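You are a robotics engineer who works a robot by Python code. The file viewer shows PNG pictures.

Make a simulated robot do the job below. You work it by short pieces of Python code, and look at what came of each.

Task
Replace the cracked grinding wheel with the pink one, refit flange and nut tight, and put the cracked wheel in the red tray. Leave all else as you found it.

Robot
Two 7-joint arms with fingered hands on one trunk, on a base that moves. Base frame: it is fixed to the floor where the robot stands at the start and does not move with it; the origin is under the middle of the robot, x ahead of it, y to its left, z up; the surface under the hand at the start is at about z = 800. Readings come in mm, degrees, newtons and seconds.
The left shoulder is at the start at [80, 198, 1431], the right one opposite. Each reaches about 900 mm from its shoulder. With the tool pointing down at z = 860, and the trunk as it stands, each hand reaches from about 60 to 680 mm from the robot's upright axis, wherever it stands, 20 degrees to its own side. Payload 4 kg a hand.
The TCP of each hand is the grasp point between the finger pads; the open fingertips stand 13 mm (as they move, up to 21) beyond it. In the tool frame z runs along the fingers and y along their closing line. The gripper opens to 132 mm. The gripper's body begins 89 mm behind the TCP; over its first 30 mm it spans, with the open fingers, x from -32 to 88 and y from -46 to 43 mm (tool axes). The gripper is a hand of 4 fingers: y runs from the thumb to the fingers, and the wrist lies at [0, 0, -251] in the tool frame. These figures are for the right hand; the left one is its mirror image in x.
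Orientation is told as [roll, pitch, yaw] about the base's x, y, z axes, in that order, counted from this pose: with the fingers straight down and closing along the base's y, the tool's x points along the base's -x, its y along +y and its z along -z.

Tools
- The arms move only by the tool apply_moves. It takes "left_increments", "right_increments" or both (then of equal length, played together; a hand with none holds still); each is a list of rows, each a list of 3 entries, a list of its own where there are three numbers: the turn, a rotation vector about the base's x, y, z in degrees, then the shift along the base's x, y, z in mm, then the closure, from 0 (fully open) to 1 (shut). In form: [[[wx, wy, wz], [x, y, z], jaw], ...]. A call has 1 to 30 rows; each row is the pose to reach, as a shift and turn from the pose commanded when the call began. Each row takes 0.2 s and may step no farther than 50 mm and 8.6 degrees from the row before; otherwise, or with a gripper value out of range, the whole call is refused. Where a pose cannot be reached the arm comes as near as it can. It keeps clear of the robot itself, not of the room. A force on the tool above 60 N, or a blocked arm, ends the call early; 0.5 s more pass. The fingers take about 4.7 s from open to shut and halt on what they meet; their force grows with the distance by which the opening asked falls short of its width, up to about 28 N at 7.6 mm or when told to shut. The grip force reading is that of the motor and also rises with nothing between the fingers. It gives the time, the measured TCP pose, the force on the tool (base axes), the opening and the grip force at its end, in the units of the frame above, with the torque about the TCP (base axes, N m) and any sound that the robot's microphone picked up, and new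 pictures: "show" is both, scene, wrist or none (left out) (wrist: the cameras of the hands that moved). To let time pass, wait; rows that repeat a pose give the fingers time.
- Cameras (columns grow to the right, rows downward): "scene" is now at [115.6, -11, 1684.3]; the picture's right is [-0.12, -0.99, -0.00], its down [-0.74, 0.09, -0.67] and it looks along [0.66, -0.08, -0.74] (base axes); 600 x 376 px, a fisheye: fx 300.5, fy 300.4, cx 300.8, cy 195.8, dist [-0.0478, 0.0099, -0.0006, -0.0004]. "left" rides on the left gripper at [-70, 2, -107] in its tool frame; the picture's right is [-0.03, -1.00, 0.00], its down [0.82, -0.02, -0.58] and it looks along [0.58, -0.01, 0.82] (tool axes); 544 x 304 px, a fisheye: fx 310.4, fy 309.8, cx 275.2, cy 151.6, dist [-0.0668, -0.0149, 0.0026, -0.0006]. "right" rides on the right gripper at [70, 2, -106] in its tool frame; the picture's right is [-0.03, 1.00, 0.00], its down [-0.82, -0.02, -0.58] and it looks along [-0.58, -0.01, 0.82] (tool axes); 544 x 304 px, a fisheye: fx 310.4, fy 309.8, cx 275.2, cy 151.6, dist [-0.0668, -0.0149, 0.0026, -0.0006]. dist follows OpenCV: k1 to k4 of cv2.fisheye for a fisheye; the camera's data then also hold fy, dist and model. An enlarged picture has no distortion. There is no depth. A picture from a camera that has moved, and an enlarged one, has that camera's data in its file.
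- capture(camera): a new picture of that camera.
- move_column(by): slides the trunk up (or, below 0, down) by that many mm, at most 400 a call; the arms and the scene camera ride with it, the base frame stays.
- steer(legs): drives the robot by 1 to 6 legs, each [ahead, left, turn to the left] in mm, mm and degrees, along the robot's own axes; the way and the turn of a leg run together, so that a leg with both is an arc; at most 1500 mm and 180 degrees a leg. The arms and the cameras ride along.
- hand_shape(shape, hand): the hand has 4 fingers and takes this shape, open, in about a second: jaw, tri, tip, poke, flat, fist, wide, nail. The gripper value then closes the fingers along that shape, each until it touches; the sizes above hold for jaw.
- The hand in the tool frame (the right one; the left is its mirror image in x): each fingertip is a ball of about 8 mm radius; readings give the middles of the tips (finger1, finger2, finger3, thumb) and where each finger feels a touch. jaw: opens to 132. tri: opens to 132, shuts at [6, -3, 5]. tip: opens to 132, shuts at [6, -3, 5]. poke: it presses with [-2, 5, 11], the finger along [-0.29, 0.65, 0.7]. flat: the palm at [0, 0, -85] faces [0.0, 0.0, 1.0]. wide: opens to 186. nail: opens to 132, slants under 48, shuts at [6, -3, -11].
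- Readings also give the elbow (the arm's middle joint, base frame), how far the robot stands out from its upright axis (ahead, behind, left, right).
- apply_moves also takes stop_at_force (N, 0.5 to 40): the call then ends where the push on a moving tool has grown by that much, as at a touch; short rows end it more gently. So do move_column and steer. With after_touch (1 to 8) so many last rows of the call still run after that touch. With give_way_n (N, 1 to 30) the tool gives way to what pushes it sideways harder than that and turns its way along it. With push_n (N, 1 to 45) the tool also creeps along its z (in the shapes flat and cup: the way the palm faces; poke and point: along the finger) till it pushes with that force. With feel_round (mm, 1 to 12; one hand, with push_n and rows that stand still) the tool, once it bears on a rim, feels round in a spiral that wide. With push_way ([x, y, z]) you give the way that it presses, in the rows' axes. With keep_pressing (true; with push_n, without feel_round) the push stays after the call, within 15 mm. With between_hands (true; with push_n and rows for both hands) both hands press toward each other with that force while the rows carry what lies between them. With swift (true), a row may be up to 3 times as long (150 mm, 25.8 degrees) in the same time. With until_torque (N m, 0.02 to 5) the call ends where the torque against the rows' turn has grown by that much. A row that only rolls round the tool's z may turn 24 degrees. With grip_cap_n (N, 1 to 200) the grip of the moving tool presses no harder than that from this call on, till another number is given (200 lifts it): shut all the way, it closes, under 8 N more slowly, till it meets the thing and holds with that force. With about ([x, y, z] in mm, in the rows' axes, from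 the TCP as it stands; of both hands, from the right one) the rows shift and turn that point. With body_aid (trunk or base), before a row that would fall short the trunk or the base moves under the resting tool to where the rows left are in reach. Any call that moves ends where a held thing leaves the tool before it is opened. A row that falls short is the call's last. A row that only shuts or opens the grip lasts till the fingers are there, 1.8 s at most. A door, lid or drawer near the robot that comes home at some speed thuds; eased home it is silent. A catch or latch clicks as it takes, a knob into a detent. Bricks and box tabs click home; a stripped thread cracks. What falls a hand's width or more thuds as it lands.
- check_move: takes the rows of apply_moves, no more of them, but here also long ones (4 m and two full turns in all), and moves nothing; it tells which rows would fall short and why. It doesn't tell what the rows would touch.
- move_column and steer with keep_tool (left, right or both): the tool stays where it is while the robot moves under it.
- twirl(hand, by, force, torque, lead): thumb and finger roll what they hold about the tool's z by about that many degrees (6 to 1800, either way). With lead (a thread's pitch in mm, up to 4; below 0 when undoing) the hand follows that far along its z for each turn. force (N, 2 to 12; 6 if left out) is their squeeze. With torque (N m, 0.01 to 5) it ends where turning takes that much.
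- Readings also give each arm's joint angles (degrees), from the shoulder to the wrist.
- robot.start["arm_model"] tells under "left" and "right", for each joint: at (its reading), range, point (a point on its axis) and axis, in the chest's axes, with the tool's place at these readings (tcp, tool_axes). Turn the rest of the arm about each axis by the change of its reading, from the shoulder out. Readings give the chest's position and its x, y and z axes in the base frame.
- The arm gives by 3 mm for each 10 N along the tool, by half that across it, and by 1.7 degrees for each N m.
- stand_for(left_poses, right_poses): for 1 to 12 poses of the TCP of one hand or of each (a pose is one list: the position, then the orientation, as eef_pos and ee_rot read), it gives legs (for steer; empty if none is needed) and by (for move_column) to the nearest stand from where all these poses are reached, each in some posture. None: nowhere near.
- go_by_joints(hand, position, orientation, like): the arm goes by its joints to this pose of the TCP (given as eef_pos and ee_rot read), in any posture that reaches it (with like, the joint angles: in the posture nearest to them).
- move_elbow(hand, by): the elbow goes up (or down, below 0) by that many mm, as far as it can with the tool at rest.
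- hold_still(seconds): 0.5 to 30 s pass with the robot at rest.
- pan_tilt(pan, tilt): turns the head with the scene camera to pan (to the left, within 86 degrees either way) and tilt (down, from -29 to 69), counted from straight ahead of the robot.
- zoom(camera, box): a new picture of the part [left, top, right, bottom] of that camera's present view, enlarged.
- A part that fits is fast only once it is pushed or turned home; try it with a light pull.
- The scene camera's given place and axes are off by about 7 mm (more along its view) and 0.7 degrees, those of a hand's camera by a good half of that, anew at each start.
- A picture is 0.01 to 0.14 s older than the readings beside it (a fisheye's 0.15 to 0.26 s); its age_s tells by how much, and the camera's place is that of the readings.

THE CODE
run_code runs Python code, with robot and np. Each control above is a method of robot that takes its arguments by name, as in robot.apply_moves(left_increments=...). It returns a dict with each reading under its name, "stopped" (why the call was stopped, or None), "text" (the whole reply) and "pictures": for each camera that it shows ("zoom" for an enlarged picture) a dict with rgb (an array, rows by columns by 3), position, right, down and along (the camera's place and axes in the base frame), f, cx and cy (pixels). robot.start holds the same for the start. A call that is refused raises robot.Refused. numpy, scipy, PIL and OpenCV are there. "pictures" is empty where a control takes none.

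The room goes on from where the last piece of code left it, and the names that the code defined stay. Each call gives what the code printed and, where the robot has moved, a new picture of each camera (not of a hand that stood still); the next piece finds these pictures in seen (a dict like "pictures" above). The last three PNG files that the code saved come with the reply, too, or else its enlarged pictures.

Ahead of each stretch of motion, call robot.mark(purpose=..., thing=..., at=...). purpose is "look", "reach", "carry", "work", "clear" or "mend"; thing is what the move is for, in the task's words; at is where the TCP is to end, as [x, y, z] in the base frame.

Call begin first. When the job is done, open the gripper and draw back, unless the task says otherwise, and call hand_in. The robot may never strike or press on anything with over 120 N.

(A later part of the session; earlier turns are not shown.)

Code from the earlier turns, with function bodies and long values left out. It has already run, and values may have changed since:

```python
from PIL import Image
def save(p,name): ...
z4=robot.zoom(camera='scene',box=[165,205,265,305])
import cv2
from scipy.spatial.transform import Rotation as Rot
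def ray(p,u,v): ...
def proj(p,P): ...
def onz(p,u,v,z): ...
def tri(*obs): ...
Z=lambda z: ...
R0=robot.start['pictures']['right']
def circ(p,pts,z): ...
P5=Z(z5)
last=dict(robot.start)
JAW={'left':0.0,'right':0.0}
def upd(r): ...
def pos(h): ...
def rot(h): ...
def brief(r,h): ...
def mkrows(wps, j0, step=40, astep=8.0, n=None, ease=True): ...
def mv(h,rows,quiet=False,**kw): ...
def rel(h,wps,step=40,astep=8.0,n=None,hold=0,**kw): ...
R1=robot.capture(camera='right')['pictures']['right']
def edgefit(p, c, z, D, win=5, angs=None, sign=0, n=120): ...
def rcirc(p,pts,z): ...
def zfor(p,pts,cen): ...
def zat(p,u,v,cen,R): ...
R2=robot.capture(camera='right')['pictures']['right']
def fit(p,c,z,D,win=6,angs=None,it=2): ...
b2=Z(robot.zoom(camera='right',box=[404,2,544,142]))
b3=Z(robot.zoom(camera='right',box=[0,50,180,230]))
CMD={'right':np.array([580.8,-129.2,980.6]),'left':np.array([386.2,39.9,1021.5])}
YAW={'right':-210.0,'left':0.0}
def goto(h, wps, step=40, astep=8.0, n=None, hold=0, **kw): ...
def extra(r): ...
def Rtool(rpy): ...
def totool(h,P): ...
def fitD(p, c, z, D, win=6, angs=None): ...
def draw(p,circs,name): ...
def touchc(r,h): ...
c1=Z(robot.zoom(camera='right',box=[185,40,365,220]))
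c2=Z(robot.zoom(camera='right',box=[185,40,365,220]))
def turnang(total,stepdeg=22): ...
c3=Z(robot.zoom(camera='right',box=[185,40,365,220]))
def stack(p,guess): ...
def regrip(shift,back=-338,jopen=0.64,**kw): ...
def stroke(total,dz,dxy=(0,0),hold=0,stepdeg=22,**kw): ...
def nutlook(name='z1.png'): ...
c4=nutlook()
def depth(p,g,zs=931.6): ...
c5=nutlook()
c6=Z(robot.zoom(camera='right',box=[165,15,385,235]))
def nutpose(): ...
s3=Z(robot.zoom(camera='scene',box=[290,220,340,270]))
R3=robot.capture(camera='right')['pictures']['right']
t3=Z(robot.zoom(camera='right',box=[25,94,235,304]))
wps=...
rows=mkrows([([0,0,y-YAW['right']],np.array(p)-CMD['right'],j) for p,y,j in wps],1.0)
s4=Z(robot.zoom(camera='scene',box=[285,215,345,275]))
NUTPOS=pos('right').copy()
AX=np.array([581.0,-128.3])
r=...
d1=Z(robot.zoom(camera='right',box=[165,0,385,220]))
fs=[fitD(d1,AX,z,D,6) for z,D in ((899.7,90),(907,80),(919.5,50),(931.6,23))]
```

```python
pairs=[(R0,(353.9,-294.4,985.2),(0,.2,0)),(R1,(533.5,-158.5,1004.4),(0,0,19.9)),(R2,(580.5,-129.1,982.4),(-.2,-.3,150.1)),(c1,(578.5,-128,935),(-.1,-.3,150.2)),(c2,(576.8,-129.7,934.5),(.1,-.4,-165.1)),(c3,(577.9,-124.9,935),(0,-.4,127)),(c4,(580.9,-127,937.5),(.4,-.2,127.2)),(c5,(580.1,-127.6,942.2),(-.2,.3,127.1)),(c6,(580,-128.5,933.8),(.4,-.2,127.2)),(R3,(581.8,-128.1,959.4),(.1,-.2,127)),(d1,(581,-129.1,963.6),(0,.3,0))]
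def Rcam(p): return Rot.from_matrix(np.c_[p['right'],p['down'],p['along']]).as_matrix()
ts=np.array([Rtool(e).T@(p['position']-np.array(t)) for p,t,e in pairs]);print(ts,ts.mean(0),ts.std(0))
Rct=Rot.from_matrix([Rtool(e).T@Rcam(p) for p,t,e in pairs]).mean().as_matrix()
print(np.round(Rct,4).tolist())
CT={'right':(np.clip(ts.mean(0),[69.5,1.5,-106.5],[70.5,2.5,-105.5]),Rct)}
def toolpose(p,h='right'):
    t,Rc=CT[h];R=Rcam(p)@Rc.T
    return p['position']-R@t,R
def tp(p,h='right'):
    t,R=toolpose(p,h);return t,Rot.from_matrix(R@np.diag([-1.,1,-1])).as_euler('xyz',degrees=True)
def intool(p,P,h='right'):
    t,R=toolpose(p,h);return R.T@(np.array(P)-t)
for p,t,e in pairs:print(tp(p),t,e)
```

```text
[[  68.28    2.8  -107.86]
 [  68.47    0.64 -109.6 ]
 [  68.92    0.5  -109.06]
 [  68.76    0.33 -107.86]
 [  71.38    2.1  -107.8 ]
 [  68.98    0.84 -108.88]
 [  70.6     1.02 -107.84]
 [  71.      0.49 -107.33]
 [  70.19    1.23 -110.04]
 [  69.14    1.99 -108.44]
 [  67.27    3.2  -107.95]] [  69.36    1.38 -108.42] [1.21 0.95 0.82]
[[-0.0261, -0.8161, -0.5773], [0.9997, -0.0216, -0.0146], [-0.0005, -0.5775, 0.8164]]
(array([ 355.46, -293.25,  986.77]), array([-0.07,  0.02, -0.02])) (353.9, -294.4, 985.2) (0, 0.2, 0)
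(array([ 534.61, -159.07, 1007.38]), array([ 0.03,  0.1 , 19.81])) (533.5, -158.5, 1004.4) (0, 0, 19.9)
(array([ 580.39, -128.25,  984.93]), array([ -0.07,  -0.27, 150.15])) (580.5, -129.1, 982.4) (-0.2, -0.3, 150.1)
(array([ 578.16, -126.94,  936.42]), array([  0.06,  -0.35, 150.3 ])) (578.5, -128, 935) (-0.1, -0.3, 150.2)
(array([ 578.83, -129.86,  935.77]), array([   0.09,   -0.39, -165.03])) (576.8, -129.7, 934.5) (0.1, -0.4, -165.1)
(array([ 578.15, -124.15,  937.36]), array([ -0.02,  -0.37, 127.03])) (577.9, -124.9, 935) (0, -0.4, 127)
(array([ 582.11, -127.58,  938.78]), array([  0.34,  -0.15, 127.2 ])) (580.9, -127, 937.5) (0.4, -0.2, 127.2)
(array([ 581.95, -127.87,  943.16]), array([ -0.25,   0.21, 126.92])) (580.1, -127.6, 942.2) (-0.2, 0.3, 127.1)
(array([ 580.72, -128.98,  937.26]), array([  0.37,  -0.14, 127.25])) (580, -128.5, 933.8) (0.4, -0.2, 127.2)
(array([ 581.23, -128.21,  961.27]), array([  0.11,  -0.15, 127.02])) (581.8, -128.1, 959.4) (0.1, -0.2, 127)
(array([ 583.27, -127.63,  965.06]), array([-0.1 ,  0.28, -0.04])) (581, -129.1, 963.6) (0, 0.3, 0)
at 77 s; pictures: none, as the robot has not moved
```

```python
CT['right']=(ts.mean(0),Rct)
def cam(h='right'):
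    p=robot.capture(camera=h)['pictures'][h];return p
CMD['right']=np.array([582.2,-129.2,963.0])
r=goto('right',[([*AX,928],0,0.62)],step=15)
r=goto('right',[([*AX,916],0,0.62)],step=2.5,stop_at_force=3)
print(tp(cam()))
r=goto('right',[(CMD['right']+[0,0,0.4],YAW['right'],1.0)],n=1,hold=1,grip_cap_n=16)
print(touchc(r,'right'),r['right_fingertips'])
d2=Z(robot.zoom(camera='right',box=[165,15,385,235]));save(d2,'z1.png');print(tp(d2))
```

```text
t 78.0 stop None | pos [579.1, -127.7, 928.2] rot [0.0, 0.2, 0.0] F [0.3, 0.1, -0.7] M [0.01, -0.01, 0.01] open 51.0 grip 0.0 j7 -45.7 []
t 79.7 stop stopped in row 6 (right hand): the force on the tool changed by as much as was asked; the commanded pose now lies on the row's line, as far along as the tool got | pos [579.6, -128.0, 917.4] rot [-0.1, 0.1, 0.0] F [0.0, 0.0, 0.4] M [-0.01, -0.01, 0.01] open 51.3 grip 0.1 j7 -46.6 []
(array([ 580.19, -126.48,  918.9 ]), array([-0.12, -0.01, -0.06]))
t 81.2 stop None | pos [578.4, -126.7, 918.6] rot [-0.2, 0.1, 0.0] F [-0.2, 0.1, 0.4] M [0.01, -0.02, 0.02] open 32.9 grip 10.9 j7 -46.5 [('right_touch', [[15.8, 17.5, 5.3], [-16.5, 20.0, 6.0], [-15.7, -20.0, 5.1], [15.5, -18.1, 5.1]])]
(array([-1.54,  0.09]), np.float64(24.74540851499487), array([ 579.93, -126.62,  913.6 ])) [[18.0, 22.4, 4.5], [-18.0, 24.2, 5.2], [-17.6, -24.6, 4.3], [19.9, -21.7, 5.2]]
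(array([ 579.52, -126.59,  917.91]), array([-0.14, -0.03,  0.04]))
at 81 s; pictures: scene, right, z1.png
```

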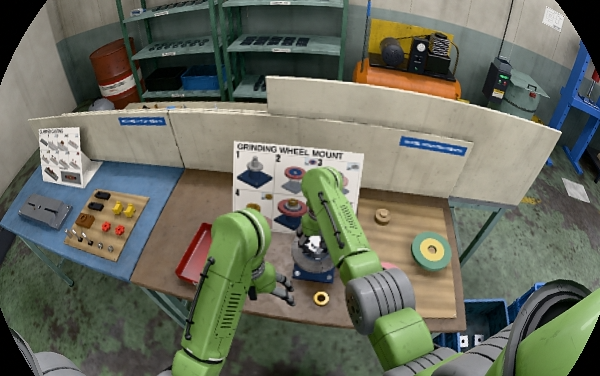

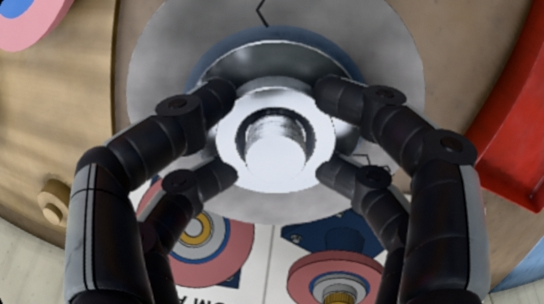

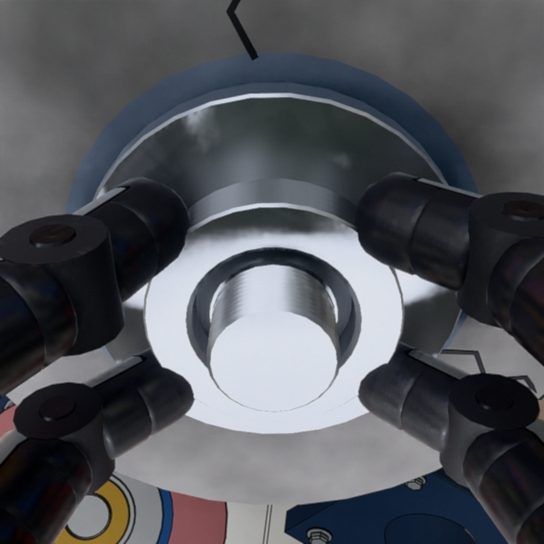

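```python
print('hub in tool',intool(d2,fitD(d2,[581,-126.7],918,50,6)[0]),'stud',fitD(d2,[581.5,-126.7],929,23,8))
print('pink',fitD(P5,[455.4,-320.1],853,150,8),fitD(P5,[455.4,-320.1],853,90,8))
c=circ(b2,[(141,380),(290,257),(333,290),(185,421),(220,275),(270,385)],851);print(c,fitD(b2,c[0],851,90,8))
FL=np.array([600.,-337.])
robot.mark(purpose='carry',thing='flange',at=[600,-337,828])
FLGRIP=CMD['right'].copy();print(FLGRIP,YAW)
r=goto('right',[(CMD['right']+[0,0,40],0,1.0)],step=5,stop_at_force=10)
print(touchc(r,'right'),r['right_fingertips'])
d3=Z(robot.zoom(camera='right',box=[165,15,385,235]));save(d3,'z1.png');print(tp(d3))
```

```text
hub in tool [-1.82 -0.26 -0.84] stud (array([ 582.34, -126.83,  930.59]), 0.05, 111)
pink (array([ 455.09, -320.35,  853.26]), 0.13, 120) (array([ 455.55, -320.34,  853.35]), 0.09, 120)
(array([ 451.94, -326.4 ]), np.float64(90.8), 1.25) (array([ 454.73, -323.25,  856.4 ]), 0.14, 120)
[ 579.6 -128.   917.8] {'right': np.float64(0.0), 'left': 0.0}
t 83.4 stop None | pos [578.9, -127.2, 959.1] rot [-0.2, 0.1, -0.1] F [-0.5, 0.5, -3.8] M [-0.02, 0.0, 0.01] open 32.1 grip 15.8 j7 -42.9 [('right_touch', [[16.0, 18.1, 5.1], [-15.9, 19.8, 5.0], [-16.3, -20.3, 4.6], [16.6, -16.5, 5.6]])]
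(array([-1.48, -0.02]), np.float64(24.81969392488698), array([ 580.37, -127.24,  954.1 ])) [[17.8, 22.6, 4.0], [-18.0, 24.2, 5.2], [-18.0, -23.6, 4.1], [19.6, -22.1, 3.9]]
(array([ 579.89, -126.79,  957.97]), array([-0.06,  0.09, -0.  ]))
at 83 s; pictures: scene, right, z1.png
```

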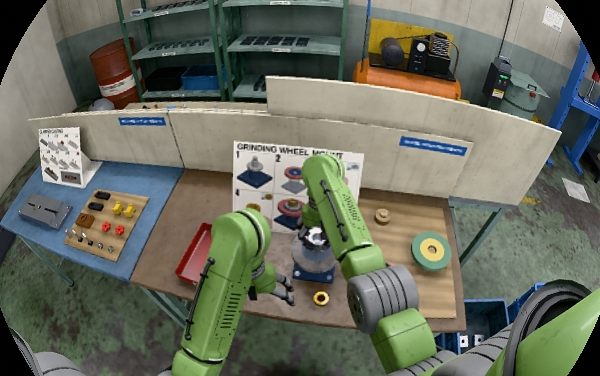

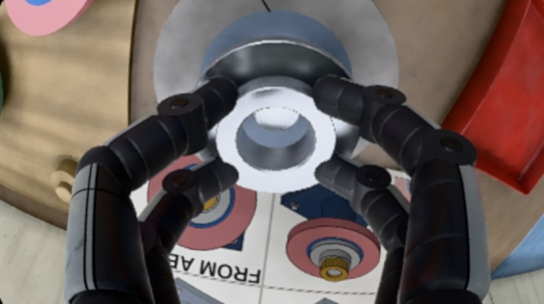

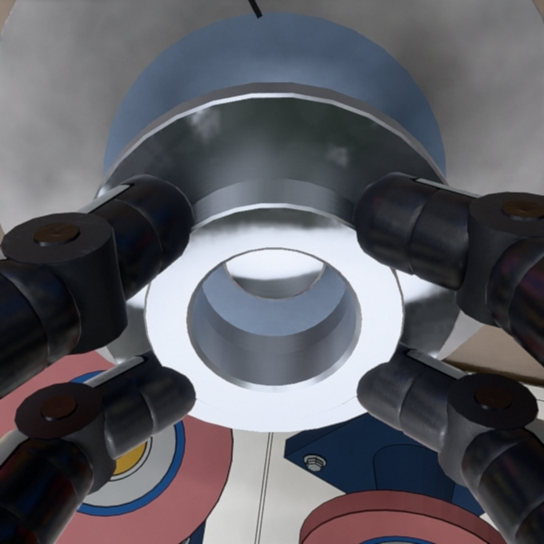

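```python
r=goto('right',[([582,-150,966],0,1.0),([596,-290,966],0,1.0),([*FL,955],0,1.0)],step=38)
print(last['trunk travel left (down, up)'],last['chest position'])
r=upd(robot.move_column(by=-110));brief(r,'right');brief(r,'left');print(r['chest position'],r['right_elbow'],r['left_elbow'])
d4=cam();print(tp(d4))
```

```text
t 85.9 stop None | pos [599.2, -336.7, 956.0] rot [-0.1, 0.1, 0.0] F [0.0, -0.7, -3.6] M [0.02, 0.0, 0.03] open 32.1 grip 15.8 j7 -67.3 [('right_touch', [[16.3, 18.1, 4.7], [-16.3, 20.2, 5.6], [-16.1, -20.5, 4.3], [16.3, -17.1, 5.2]])]
[-820.0, 20.0] [4.9, -1.8, 1409.9]
t 87.8 stop None | pos [598.4, -334.4, 847.6] rot [-0.1, 0.1, 0.0] F [0.5, 1.0, -3.7] M [-0.01, -0.02, -0.02] open 32.1 grip 15.9 j7 -67.1 [('right_touch', [[15.9, 18.2, 4.9], [-15.6, 20.2, 5.2], [-15.8, -20.1, 3.6], [15.7, -16.9, 4.7]])]
t 87.8 stop None | pos [385.6, 38.8, 912.6] rot [0.1, 0.1, 0.1] F [0.2, -0.2, -0.1] M [0.02, -0.03, -0.01] open 131.8 grip 0.0 j7 -136.5 [('right_touch', [[15.9, 18.2, 4.9], [-15.6, 20.2, 5.2], [-15.8, -20.1, 3.6], [15.7, -16.9, 4.7]])]
[3.4, -1.5, 1302.6] [303.7, -257.8, 1118.0] [128.0, 173.9, 1053.8]
(array([ 599.54, -336.68,  847.83]), array([-0.04,  0.12, -0.03]))
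at 88 s; pictures: scene, right, left
```

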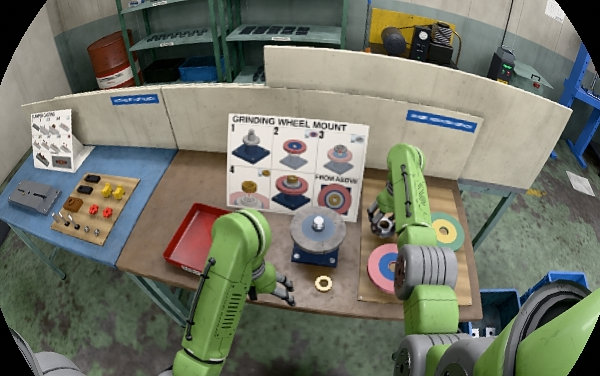

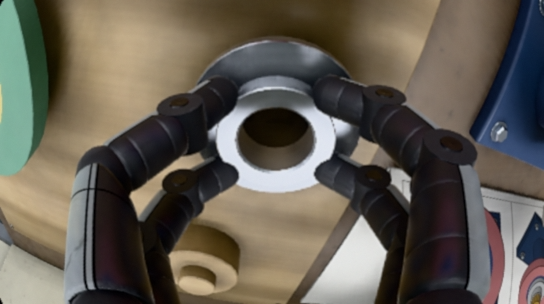

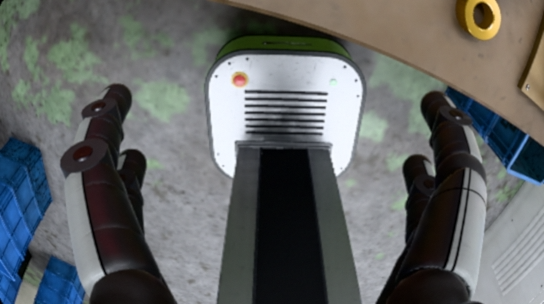

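```python
L0=robot.start['pictures']['left'];L1=seen['left']
lpairs=[(L0,robot.start['left_eef_pos'],robot.start['left_ee_rot']),(L1,last['left_eef_pos'],last['left_ee_rot'])]
CMD['right']=np.array([599.3,-336.3,847.5]);CMD['left']=np.array([385.8,39.3,912.6])
r=goto('right',[([599.3,-336.3,818],0,1.0)],step=3,stop_at_force=5)
print(touchc(r,'right'))
FLPOS=(pos('right')+tp(cam())[0])/2;print(FLPOS)
if r['stopped']:
    robot.mark(purpose='clear',thing='flange',at=[599,-336,900])
    r=goto('right',[(CMD['right'],YAW['right'],0.6)],n=1,grip_cap_n=200)
```

```text
t 89.9 stop stopped in row 8 (right hand): the force on the tool changed by as much as was asked; the commanded pose now lies on the row's line, as far along as the tool got | pos [599.8, -336.7, 832.3] rot [-0.1, 0.0, 0.0] F [1.5, -0.3, -1.4] M [-0.01, 0.02, 0.0] open 31.8 grip 15.8 j7 -68.6 [('right_touch', [[16.3, 17.6, 3.7], [-16.9, 19.7, 4.9], [-16.6, -19.8, 3.9], [15.3, -16.9, 4.3]])]
(array([-1.89,  0.41]), np.float64(24.716857371297166), array([ 601.69, -336.3 ,  827.3 ]))
[ 600.24 -336.01  832.16]
t 91.4 stop None | pos [599.2, -335.2, 832.8] rot [-0.2, 0.0, -0.1] F [-0.7, -0.6, 1.0] M [-0.03, -0.01, -0.04] open 55.4 grip 0.0 j7 -68.5 [('left_mean force', [0.14, 0.02, -0.02]), ('right_mean force', [0.16, -0.16, 0.1]), ('right_touch', [None, None, [-15.3, -36.2, 14.3], None])]
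at 91 s; pictures: scene, right
```

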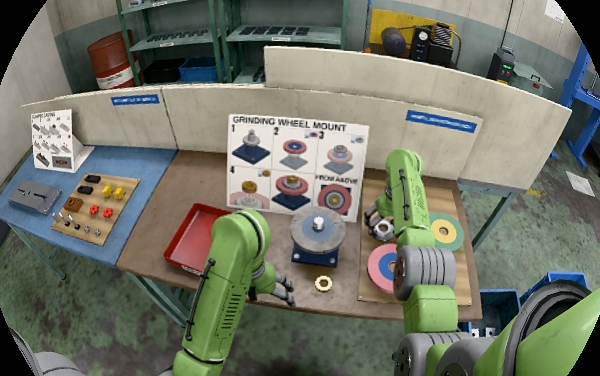

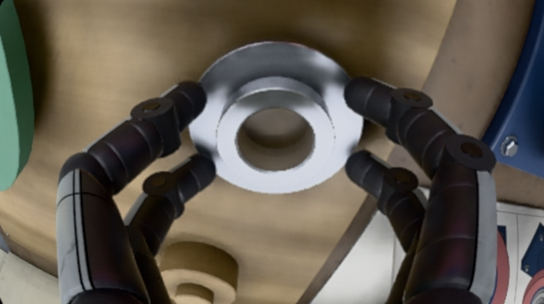

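```python
AX=np.array([581.0,-127.6]);PK=np.array([455.2,-321.0])
def rowsfor(h,wps,n=None,step=40,astep=8):
    return mkrows([([0,0,y-YAW[h]],np.array(p,float)-CMD[h],j) for p,y,j in wps],JAW[h],step,astep,n)
def both(wl,wr,n=None,step=40,dry=False,**kw):
    n=n or max(len(rowsfor('left',wl,step=step)),len(rowsfor('right',wr,step=step)))
    L=rowsfor('left',wl,n,step);R=rowsfor('right',wr,n,step)
    t=robot.check_move(left_increments=L,right_increments=R)['text']
    if dry or 'every row is in reach' not in t: print(n,t);return None
    r=upd(robot.apply_moves(left_increments=L,right_increments=R,**kw))
    for h,w in(('left',wl),('right',wr)):
        brief(r,h);JAW[h]=w[-1][2]
        if r['stopped'] is None: CMD[h]=np.array(w[-1][0],float);YAW[h]=w[-1][1]
        else: CMD[h]=pos(h);YAW[h]=rot(h)[2]
    return r
wl=[([410,20,950],3,0),([470,-32,966],10,0),([555,-105,966],20,0),([*AX,955],22,0)]
wr=[([599.8,-336.3,860],0,0.6),([590,-335,900],0,0.55),([540,-330,920],0,0.45),([*PK,920],0,0.3)]
both(wl,wr,dry=True)
print(robot.check_move(left_increments=[[[0,0,22],(np.array(p)-CMD['left']).tolist(),0] for p in ([*AX,955],[*AX,885],[*AX,960],[621,199,960],[621,199,805])])['text'])
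```

```text
8 every row is in reach
left fingertips at the last pose, as now bent (base frame): [[569.0, -51.0, 950.0], [536.0, -64.0, 950.0], [591.0, -202.0, 950.0], [625.0, -188.0, 950.0]]
right fingertips at the last pose, as now bent (base frame): [[437.0, -285.0, 915.0], [473.0, -282.0, 915.0], [473.0, -355.0, 915.0], [437.0, -355.0, 915.0]]
every row is in reach
left fingertips at the last pose, as now bent (base frame): [[609.0, 276.0, 800.0], [576.0, 262.0, 800.0], [631.0, 125.0, 800.0], [665.0, 138.0, 800.0]]
at 91 s; pictures: scene
```

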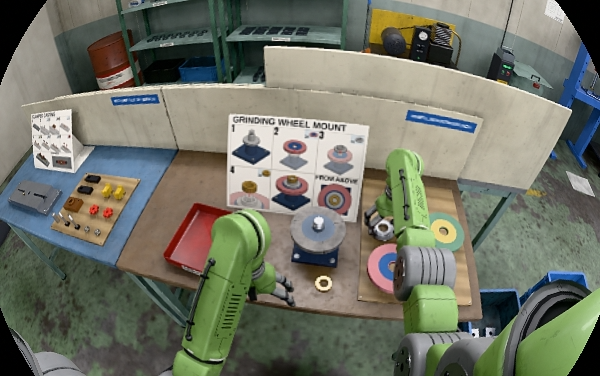

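```python
robot.mark(purpose='reach',thing='cracked grinding wheel',at=[581,-127.6,890])
r=upd(robot.hand_shape(shape='wide',hand='left'));print(r['left_fingertips'],r['left_opening'])
r=both(wl,wr,n=12)
if r and not r['stopped']:
    robot.mark(purpose='reach',thing='pink grinding wheel',at=[455,-321,845])
    r=upd(robot.hand_shape(shape='wide',hand='right'));JAW['right']=0.0;print(r['right_fingertips'],r['right_opening'])
    L2=cam('left');lpairs.append((L2,last['left_eef_pos'],last['left_ee_rot']))
    tl=np.array([Rtool(e).T@(p['position']-np.array(t)) for p,t,e in lpairs]);print(tl)
    CT['left']=(tl.mean(0),Rot.from_matrix([Rtool(e).T@Rcam(p) for p,t,e in lpairs]).mean().as_matrix())
    e1=Z(robot.zoom(camera='left',box=[135,0,415,280]));e2=Z(robot.zoom(camera='right',box=[135,0,415,280]))
    f1=[fitD(e1,AX,899,D,12) for D in (150,90)];f2=[fitD(e2,PK,853.5,D,12) for D in (150,90)]
    print(f1,tp(e1,'left'));print(f2,tp(e2))
    draw(e1,[(f[0],D) for f,D in zip(f1,(150,90))],'z1.png');draw(e2,[(f[0],D) for f,D in zip(f2,(150,90))],'z2.png')
    s5=Z(robot.zoom(camera='scene',box=[150,180,270,300]));save(s5,'z3.png')
```

```text
[[-18.2, 100.6, -11.9], [17.5, 101.0, -12.1], [18.1, -101.3, -12.0], [-17.7, -101.5, -14.1]] 185.1
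t 96.2 stop None | pos [578.9, -126.4, 955.5] rot [0.0, 0.2, 22.0] F [0.2, 0.4, -0.1] M [0.01, 0.0, -0.03] open 184.9 grip 0.0 j7 -87.2 []
t 96.2 stop None | pos [455.8, -318.7, 918.8] rot [-0.1, 0.1, 0.0] F [0.1, 0.1, 0.1] M [-0.02, -0.01, 0.0] open 91.9 grip 0.2 j7 -56.2 []
[[17.6, 101.1, -11.7], [-17.9, 101.3, -12.0], [-17.8, -102.6, -11.7], [17.7, -100.3, -13.1]] 185.9
[[ -69.12    2.68 -106.12]
 [ -68.72    3.66 -105.91]
 [ -69.11    1.91 -105.64]]
[(array([ 576.24, -130.09,  889.59]), 0.12, 96), (array([ 576.15, -130.16,  890.19]), 0.07, 120)] (array([ 579.63, -127.3 ,  955.31]), array([-0.01,  0.17, 22.07]))
[(array([ 452.93, -319.03,  854.83]), 0.11, 91), (array([ 453.29, -319.05,  854.98]), 0.06, 120)] (array([ 455.87, -317.43,  919.55]), array([-0.01,  0.1 ,  0.05]))
at 97 s; pictures: scene, right, left, z1.png, z2.png, z3.png
```

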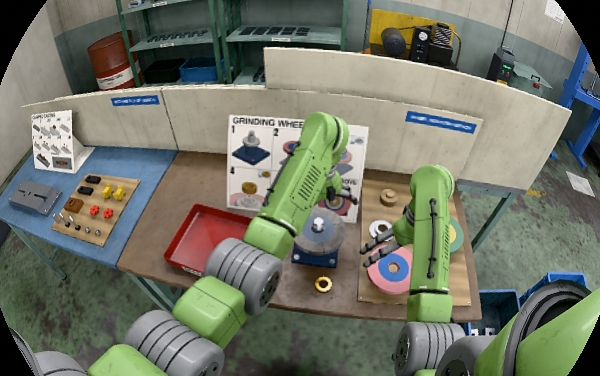

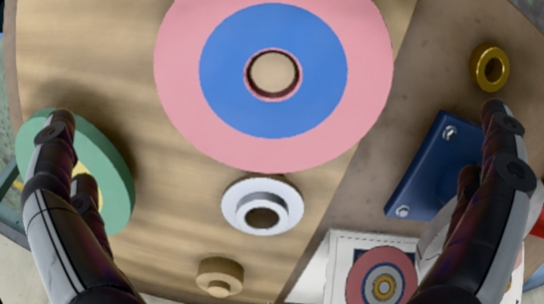

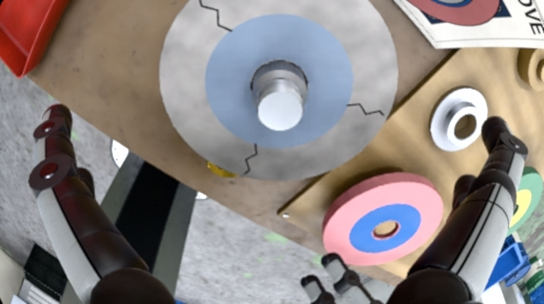

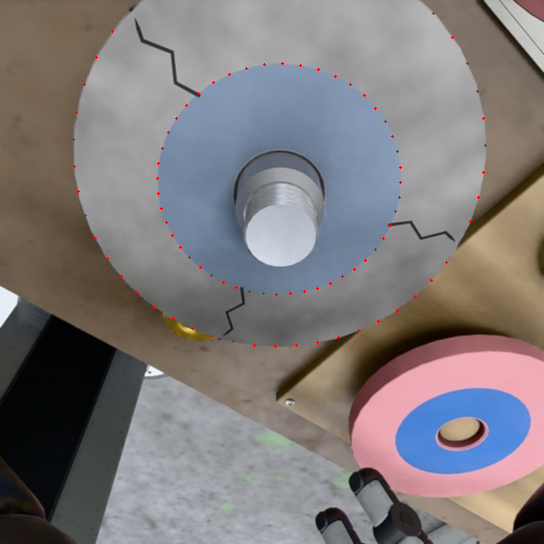

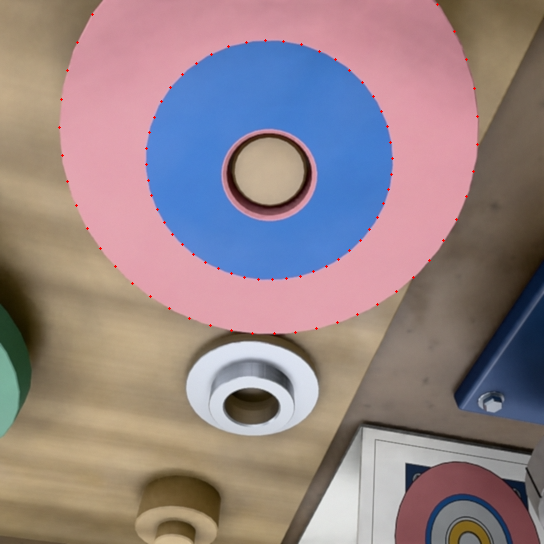

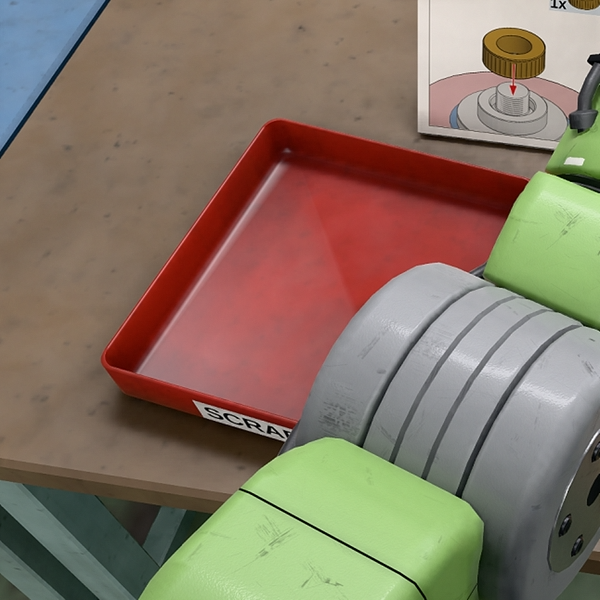

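```python
CMD['left']=np.array([579.4,-126.9,955.4]);CMD['right']=np.array([455.7,-318.4,919.3])
robot.mark(purpose='reach',thing='cracked grinding wheel',at=[581,-127.4,890])
r=goto('left',[([581,-127.4,890],22,0.12)],step=20)
print(r['left_fingertips'],r.get('left_touch'))
for u,v in [(266,119),(102,362),(527,179)]:print(onz(s5,u,v,835))
print(onz(t3,156,247,835),onz(t3,527,302,835))
```

```text
t 98.6 stop None | pos [582.3, -126.9, 888.2] rot [0.0, 0.2, 22.0] F [-0.1, 0.2, -0.3] M [0.01, 0.05, -0.01] open 163.9 grip 0.1 j7 -77.1 []
[[-18.6, 89.3, -5.0], [18.4, 89.7, -5.5], [17.6, -90.0, -5.1], [-18.9, -90.6, -5.4]] None
[773.1 265.5 835. ]
[572.31 346.11 835.  ]
[690.05  67.08 835.  ]
[762.53 243.15 835.  ] [476.62 132.96 835.  ]
at 99 s; pictures: scene, left
```

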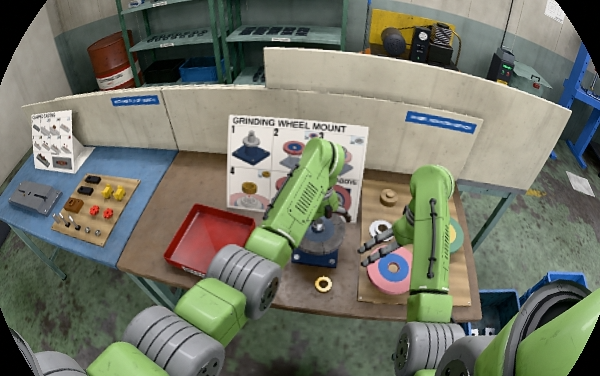

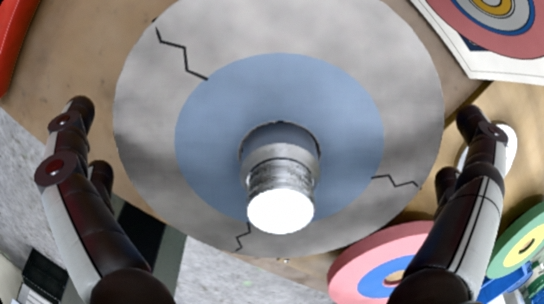

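```python
e3=Z(robot.zoom(camera='left',box=[130,0,434,304]))
f=fitD(e3,[576.2,-130.1],890,90,12);print(f,tp(e3,'left'),intool(e3,f[0],'left'))
r=goto('left',[([580.5,-127.4,892],22,0.16)],n=1)
r=goto('left',[([580.5,-127.4,892],22,1.0)],n=1,hold=2,grip_cap_n=22)
print(r['left_fingertips'])
e4=Z(robot.zoom(camera='left',box=[50,70,190,210]));save(e4,'z1.png')
e5=Z(robot.zoom(camera='right',box=[384,144,544,304]));save(e5,'z2.png')
s6=Z(robot.zoom(camera='scene',box=[285,190,365,270]));save(s6,'z3.png')
```

```text
(array([ 575.7 , -130.65,  889.26]), 0.06, 111) (array([ 582.34, -127.02,  888.02]), array([-0.04,  0.26, 22.16])) [ 7.52 -0.86 -1.2 ]
t 99.2 stop None | pos [582.8, -125.4, 890.3] rot [-0.1, 0.1, 21.9] F [1.0, -0.1, 0.4] M [0.02, 0.04, 0.02] open 158.8 grip 0.1 j7 -77.5 [('left_touch', [None, None, [17.8, -74.2, -5.4], None])]
t 100.8 stop None | pos [582.3, -126.1, 890.6] rot [-0.1, 0.3, 22.0] F [0.8, 2.7, 2.5] M [0.0, 0.05, 0.04] open 136.7 grip 21.8 j7 -77.4 [('left_mean force', [0.02, 0.51, 0.94]), ('left_touch', [[-16.7, 70.8, -4.1], [16.7, 70.6, -4.5], [18.2, -74.1, -3.6], [-17.0, -72.9, -3.4]]), ('right_mean force', [-0.1, 0.06, 0.01])]
[[-17.9, 76.4, 2.7], [18.4, 76.1, 2.8], [17.8, -80.3, 1.7], [-18.8, -77.7, 1.8]]
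at 101 s; pictures: scene, left, z1.png, z2.png, z3.png
```

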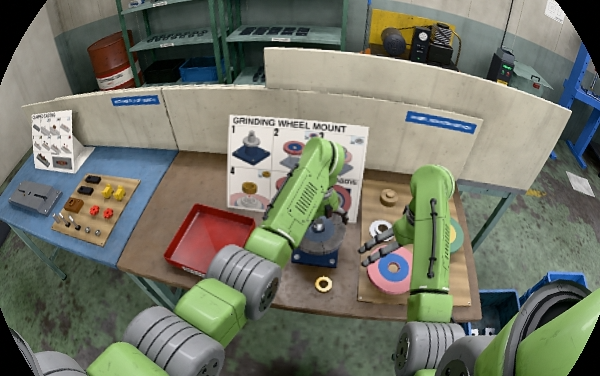

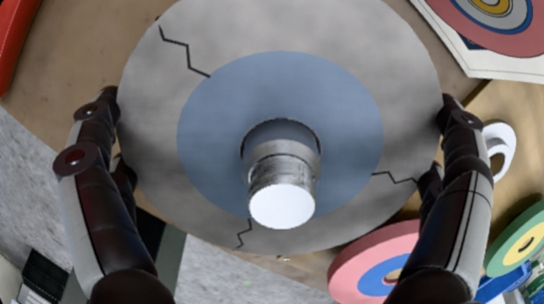

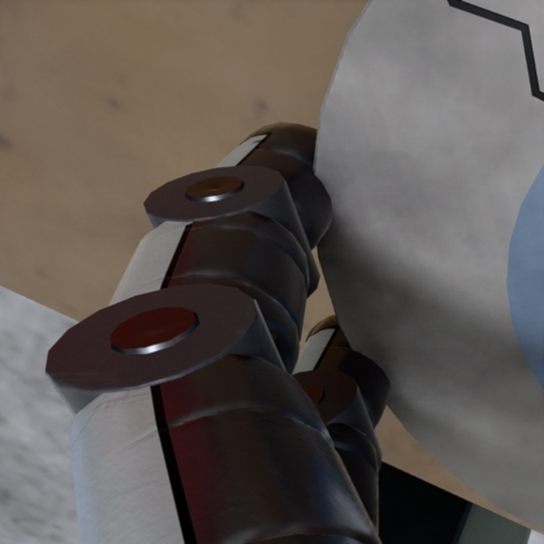

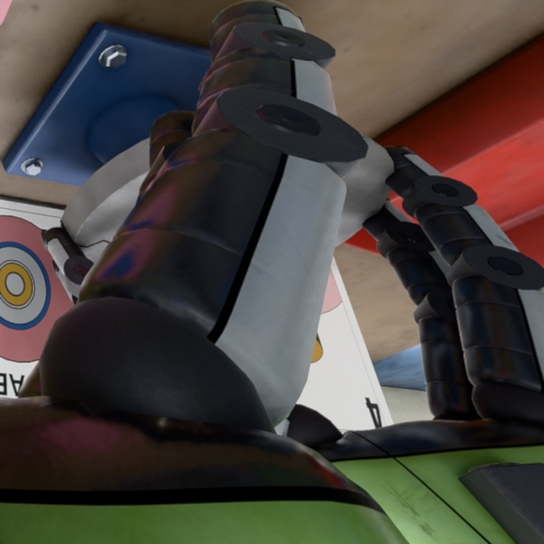

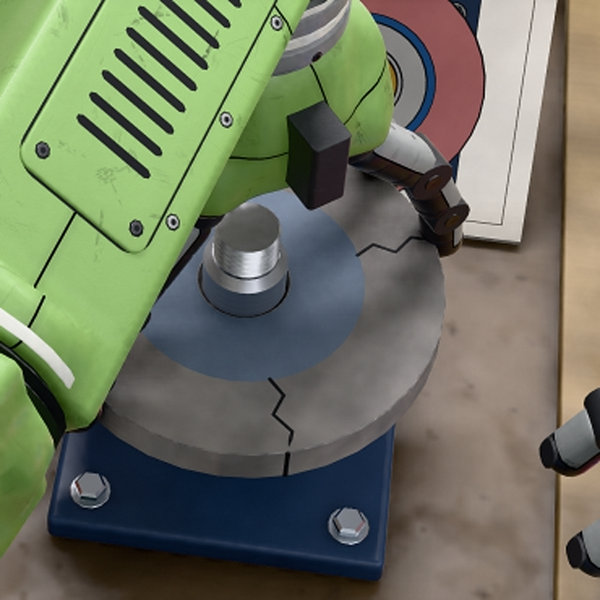

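```python
TR=np.array([622.,198.])
robot.mark(purpose='carry',thing='cracked grinding wheel',at=[622,198,812])
r=goto('left',[([580.5,-127.2,956],22,1.0)],step=5,stop_at_force=20)
print(r['left_fingertips'])
e6=Z(robot.zoom(camera='left',box=[130,0,434,304]))
f=fitD(e6,[576.2,-130.1],pos('left')[2]-1,90,12);print(f,tp(e6,'left'),intool(e6,f[0],'left'))
s6=Z(robot.zoom(camera='scene',box=[280,175,370,265]));save(s6,'z3.png')
```

```text
t 103.9 stop None | pos [582.1, -127.4, 954.0] rot [-0.1, 0.2, 21.9] F [0.2, 0.5, -5.5] M [0.04, -0.01, 0.02] open 132.6 grip 21.9 j7 -86.6 [('left_touch', [[-17.5, 71.2, -4.4], [17.4, 71.2, -4.0], [18.6, -74.2, -3.2], [-17.0, -73.0, -4.0]])]
[[-17.9, 76.4, 2.7], [18.4, 76.1, 2.8], [17.8, -80.3, 1.7], [-18.3, -77.4, 2.4]]
(array([ 575.93, -131.16,  952.4 ]), 0.1, 120) (array([ 582.32, -127.17,  953.89]), array([-0.04,  0.23, 22.04])) [ 7.42 -1.31  1.51]
at 104 s; pictures: scene, left, z3.png
```

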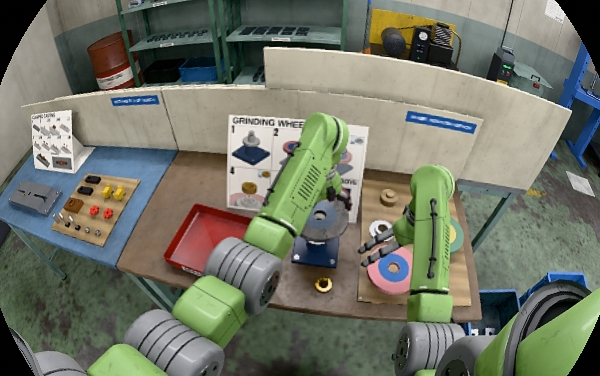

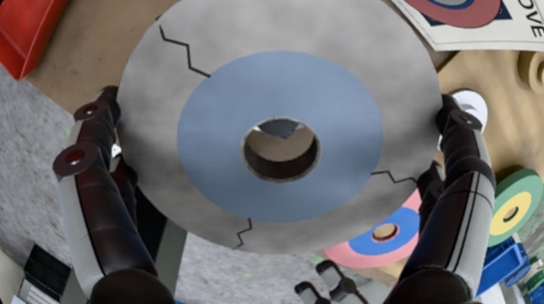

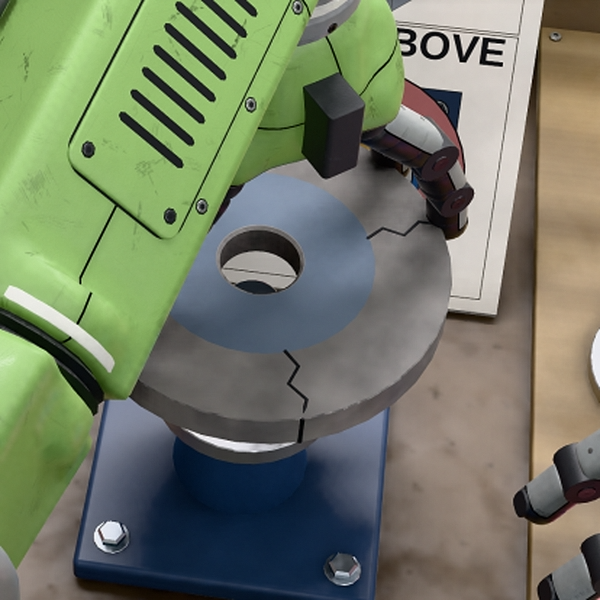

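```python
r=goto('left',[([586,-80,960],22,1.0),([597,10,955],22,1.0),([614,140,910],22,1.0),([*TR,868],22,1.0)],step=32)
e7=cam('left')
tc=np.array([[768,260,835],[680,54,835],[477,137,835],[566,345,835]])
im=np.ascontiguousarray(e7['rgb']).astype(np.uint8).copy();im=cv2.resize(im,None,fx=2,fy=2,interpolation=cv2.INTER_CUBIC)
for a,b in zip(tc,np.roll(tc,1,0)):
    for u,v in proj(e7,a+np.linspace(0,1,20)[:,None]*(b-a)):cv2.circle(im,(int(2*u),int(2*v)),2,(0,255,255),-1)
Image.fromarray(im).save('z1.png')
s7=Z(robot.zoom(camera='scene',box=[145,175,275,305]));save(s7,'z2.png')
s8=Z(robot.zoom(camera='scene',box=[285,205,350,270]));save(s8,'z3.png')
```

```text
t 107.3 stop None | pos [621.3, 199.6, 866.6] rot [0.0, 0.2, 22.0] F [-0.3, -0.2, -5.6] M [-0.02, 0.01, 0.01] open 134.7 grip 21.8 j7 -115.4 [('left_touch', [[-17.1, 70.8, -3.8], [16.2, 71.6, -3.7], [18.1, -74.2, -3.3], [-16.9, -73.0, -4.1]])]
at 107 s; pictures: scene, left, z1.png, z2.png, z3.png
```

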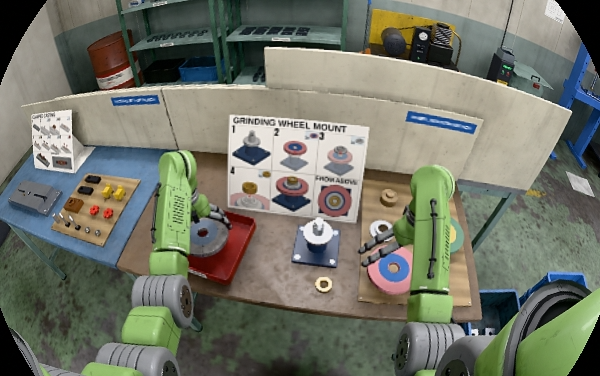

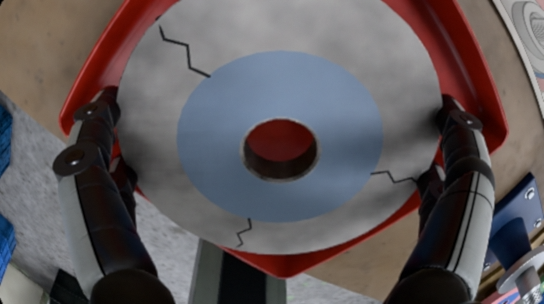

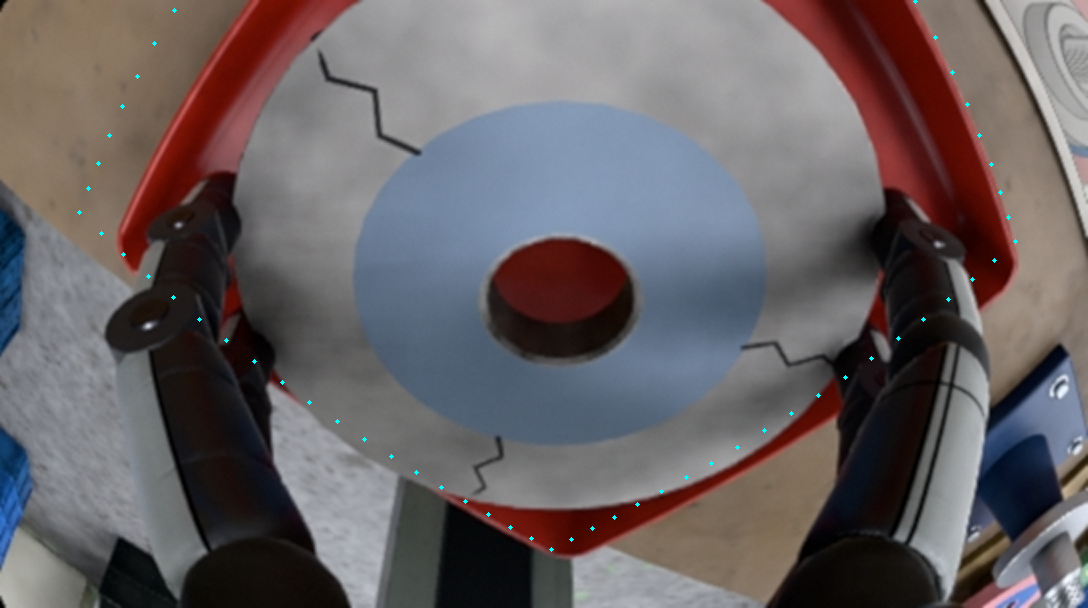

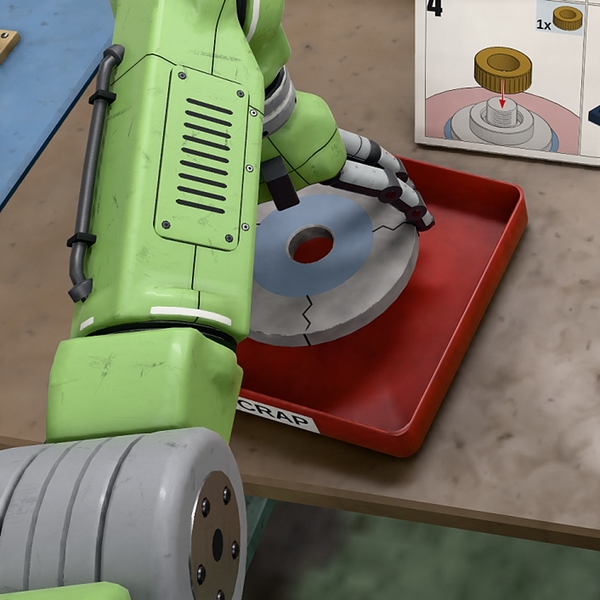

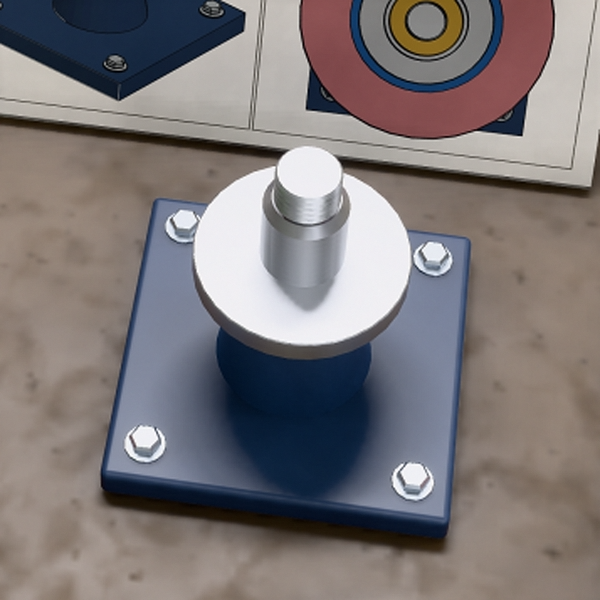

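```python
e7c=dict(e7);e7c['position']=e7['position']+np.array([5.8,3.3,9.5])
C=[onz(e7c,u/2,v/2,835) for u,v in[(110,255),(1022,272),(568,560)]];print(C,(C[0]+C[1])/2)
print(onz(s7,528,188,835),onz(s7,405,440,835))
```

```text
[array([550.83, 340.11, 835.  ]), array([677.94,  30.38, 835.  ]), array([462.22, 123.03, 835.  ])] [614.38 185.24 835.  ]
[686.19  56.88 835.  ] [481.02 144.49 835.  ]
at 107 s; pictures: none, as the robot has not moved
```

```python
TR=np.array([619.,189.])
r=goto('left',[([*TR,850],22,1.0),([*TR,832],22,1.0)],step=12)
r=goto('left',[([*TR,803],22,1.0)],step=3,stop_at_force=8)
print(r['left_fingertips'])
s7=Z(robot.zoom(camera='scene',box=[145,175,275,305]));save(s7,'z2.png')
```

```text
t 108.8 stop None | pos [619.3, 189.8, 830.5] rot [0.0, 0.2, 22.0] F [1.1, 1.1, -6.9] M [0.06, -0.03, -0.02] open 134.7 grip 21.3 j7 -109.5 [('left_touch', [[-16.9, 70.6, -3.7], [16.8, 70.5, -3.3], [18.5, -74.3, -2.9], [-16.6, -72.1, -4.2]])]
t 111.1 stop stopped in row 9 (left hand): the force on the tool changed by as much as was asked; the commanded pose now lies on the row's line, as far along as the tool got | pos [620.1, 189.7, 815.6] rot [-0.4, 0.1, 22.0] F [1.4, 0.2, -3.7] M [-0.05, 0.0, 0.04] open 134.7 grip 22.0 j7 -107.3 [('left_touch', [[-16.6, 71.4, -3.7], [17.5, 71.2, -3.4], [17.6, -74.6, -3.8], [-17.4, -72.1, -4.4]])]
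[[-17.9, 76.4, 2.7], [18.5, 77.1, 2.6], [17.8, -80.3, 1.7], [-19.1, -77.9, 3.2]]
at 111 s; pictures: scene, left, z2.png
```

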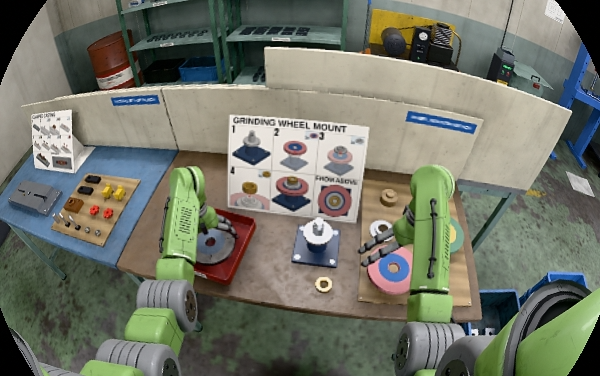

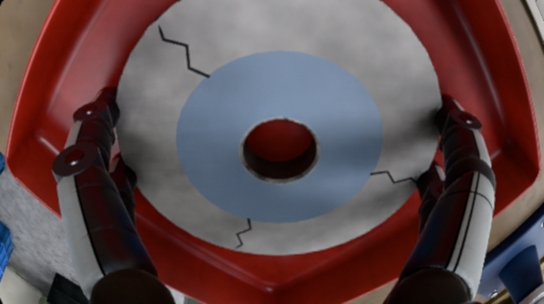

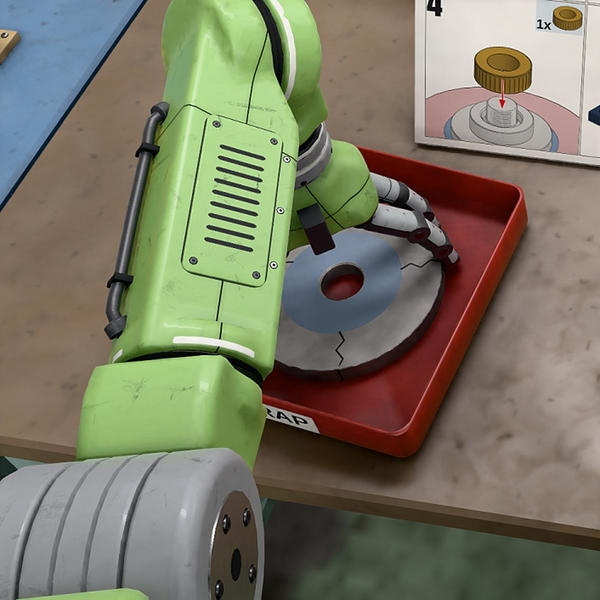

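```python
robot.mark(purpose='clear',thing='cracked grinding wheel',at=[490,210,950])
CMD['left']=np.array([619.7,189.5,815.5]);YAW['left']=22
r=goto('left',[([619.7,189.5,815.0],22,0.11)],n=1,hold=1,grip_cap_n=200)
print(r['left_fingertips'])
if r['left_opening']>158:
    robot.mark(purpose='reach',thing='pink grinding wheel',at=[453,-320,846.6])
    r=both([([619.7,189.5,875],22,0.11),([585,195,925],20,0.11),([490,210,950],12,0.11)],[([453,-320,880],0,0.05),([453,-320,846.6],0,0.10)],n=9)
    print(r['right_fingertips'])
    g1=Z(robot.zoom(camera='right',box=[123,0,427,304]))
    f=fitD(g1,[453.2,-319],855,90,12);print(f,tp(g1),intool(g1,f[0]))
```

```text
t 113.3 stop None | pos [619.3, 190.1, 814.5] rot [-0.3, 0.1, 22.0] F [0.3, 0.4, -0.4] M [-0.03, 0.01, 0.02] open 165.6 grip 0.0 j7 -107.3 []
[[-17.4, 90.8, -5.6], [17.4, 91.5, -4.8], [17.8, -91.5, -5.9], [-19.2, -91.2, -6.1]]
t 116.1 stop None | pos [490.2, 209.5, 946.5] rot [-0.1, 0.2, 11.9] F [-0.1, -0.3, -0.5] M [-0.03, 0.01, 0.0] open 165.6 grip 0.1 j7 -151.8 []
t 116.1 stop None | pos [450.8, -321.6, 847.0] rot [-0.2, 0.0, 0.0] F [0.4, -0.2, -0.3] M [-0.01, 0.03, 0.02] open 165.9 grip 0.1 j7 -63.9 []
[[17.9, 92.0, -5.6], [-18.1, 91.5, -5.2], [-17.9, -91.2, -7.4], [17.9, -92.2, -6.2]]
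(array([ 452.91, -319.64,  855.99]), 0.08, 120) (array([ 450.41, -318.68,  847.01]), array([-0.08, -0.02,  0.04])) [-2.51 -0.97 -8.99]
at 116 s; pictures: scene, right, left, 134_zoom.png
```

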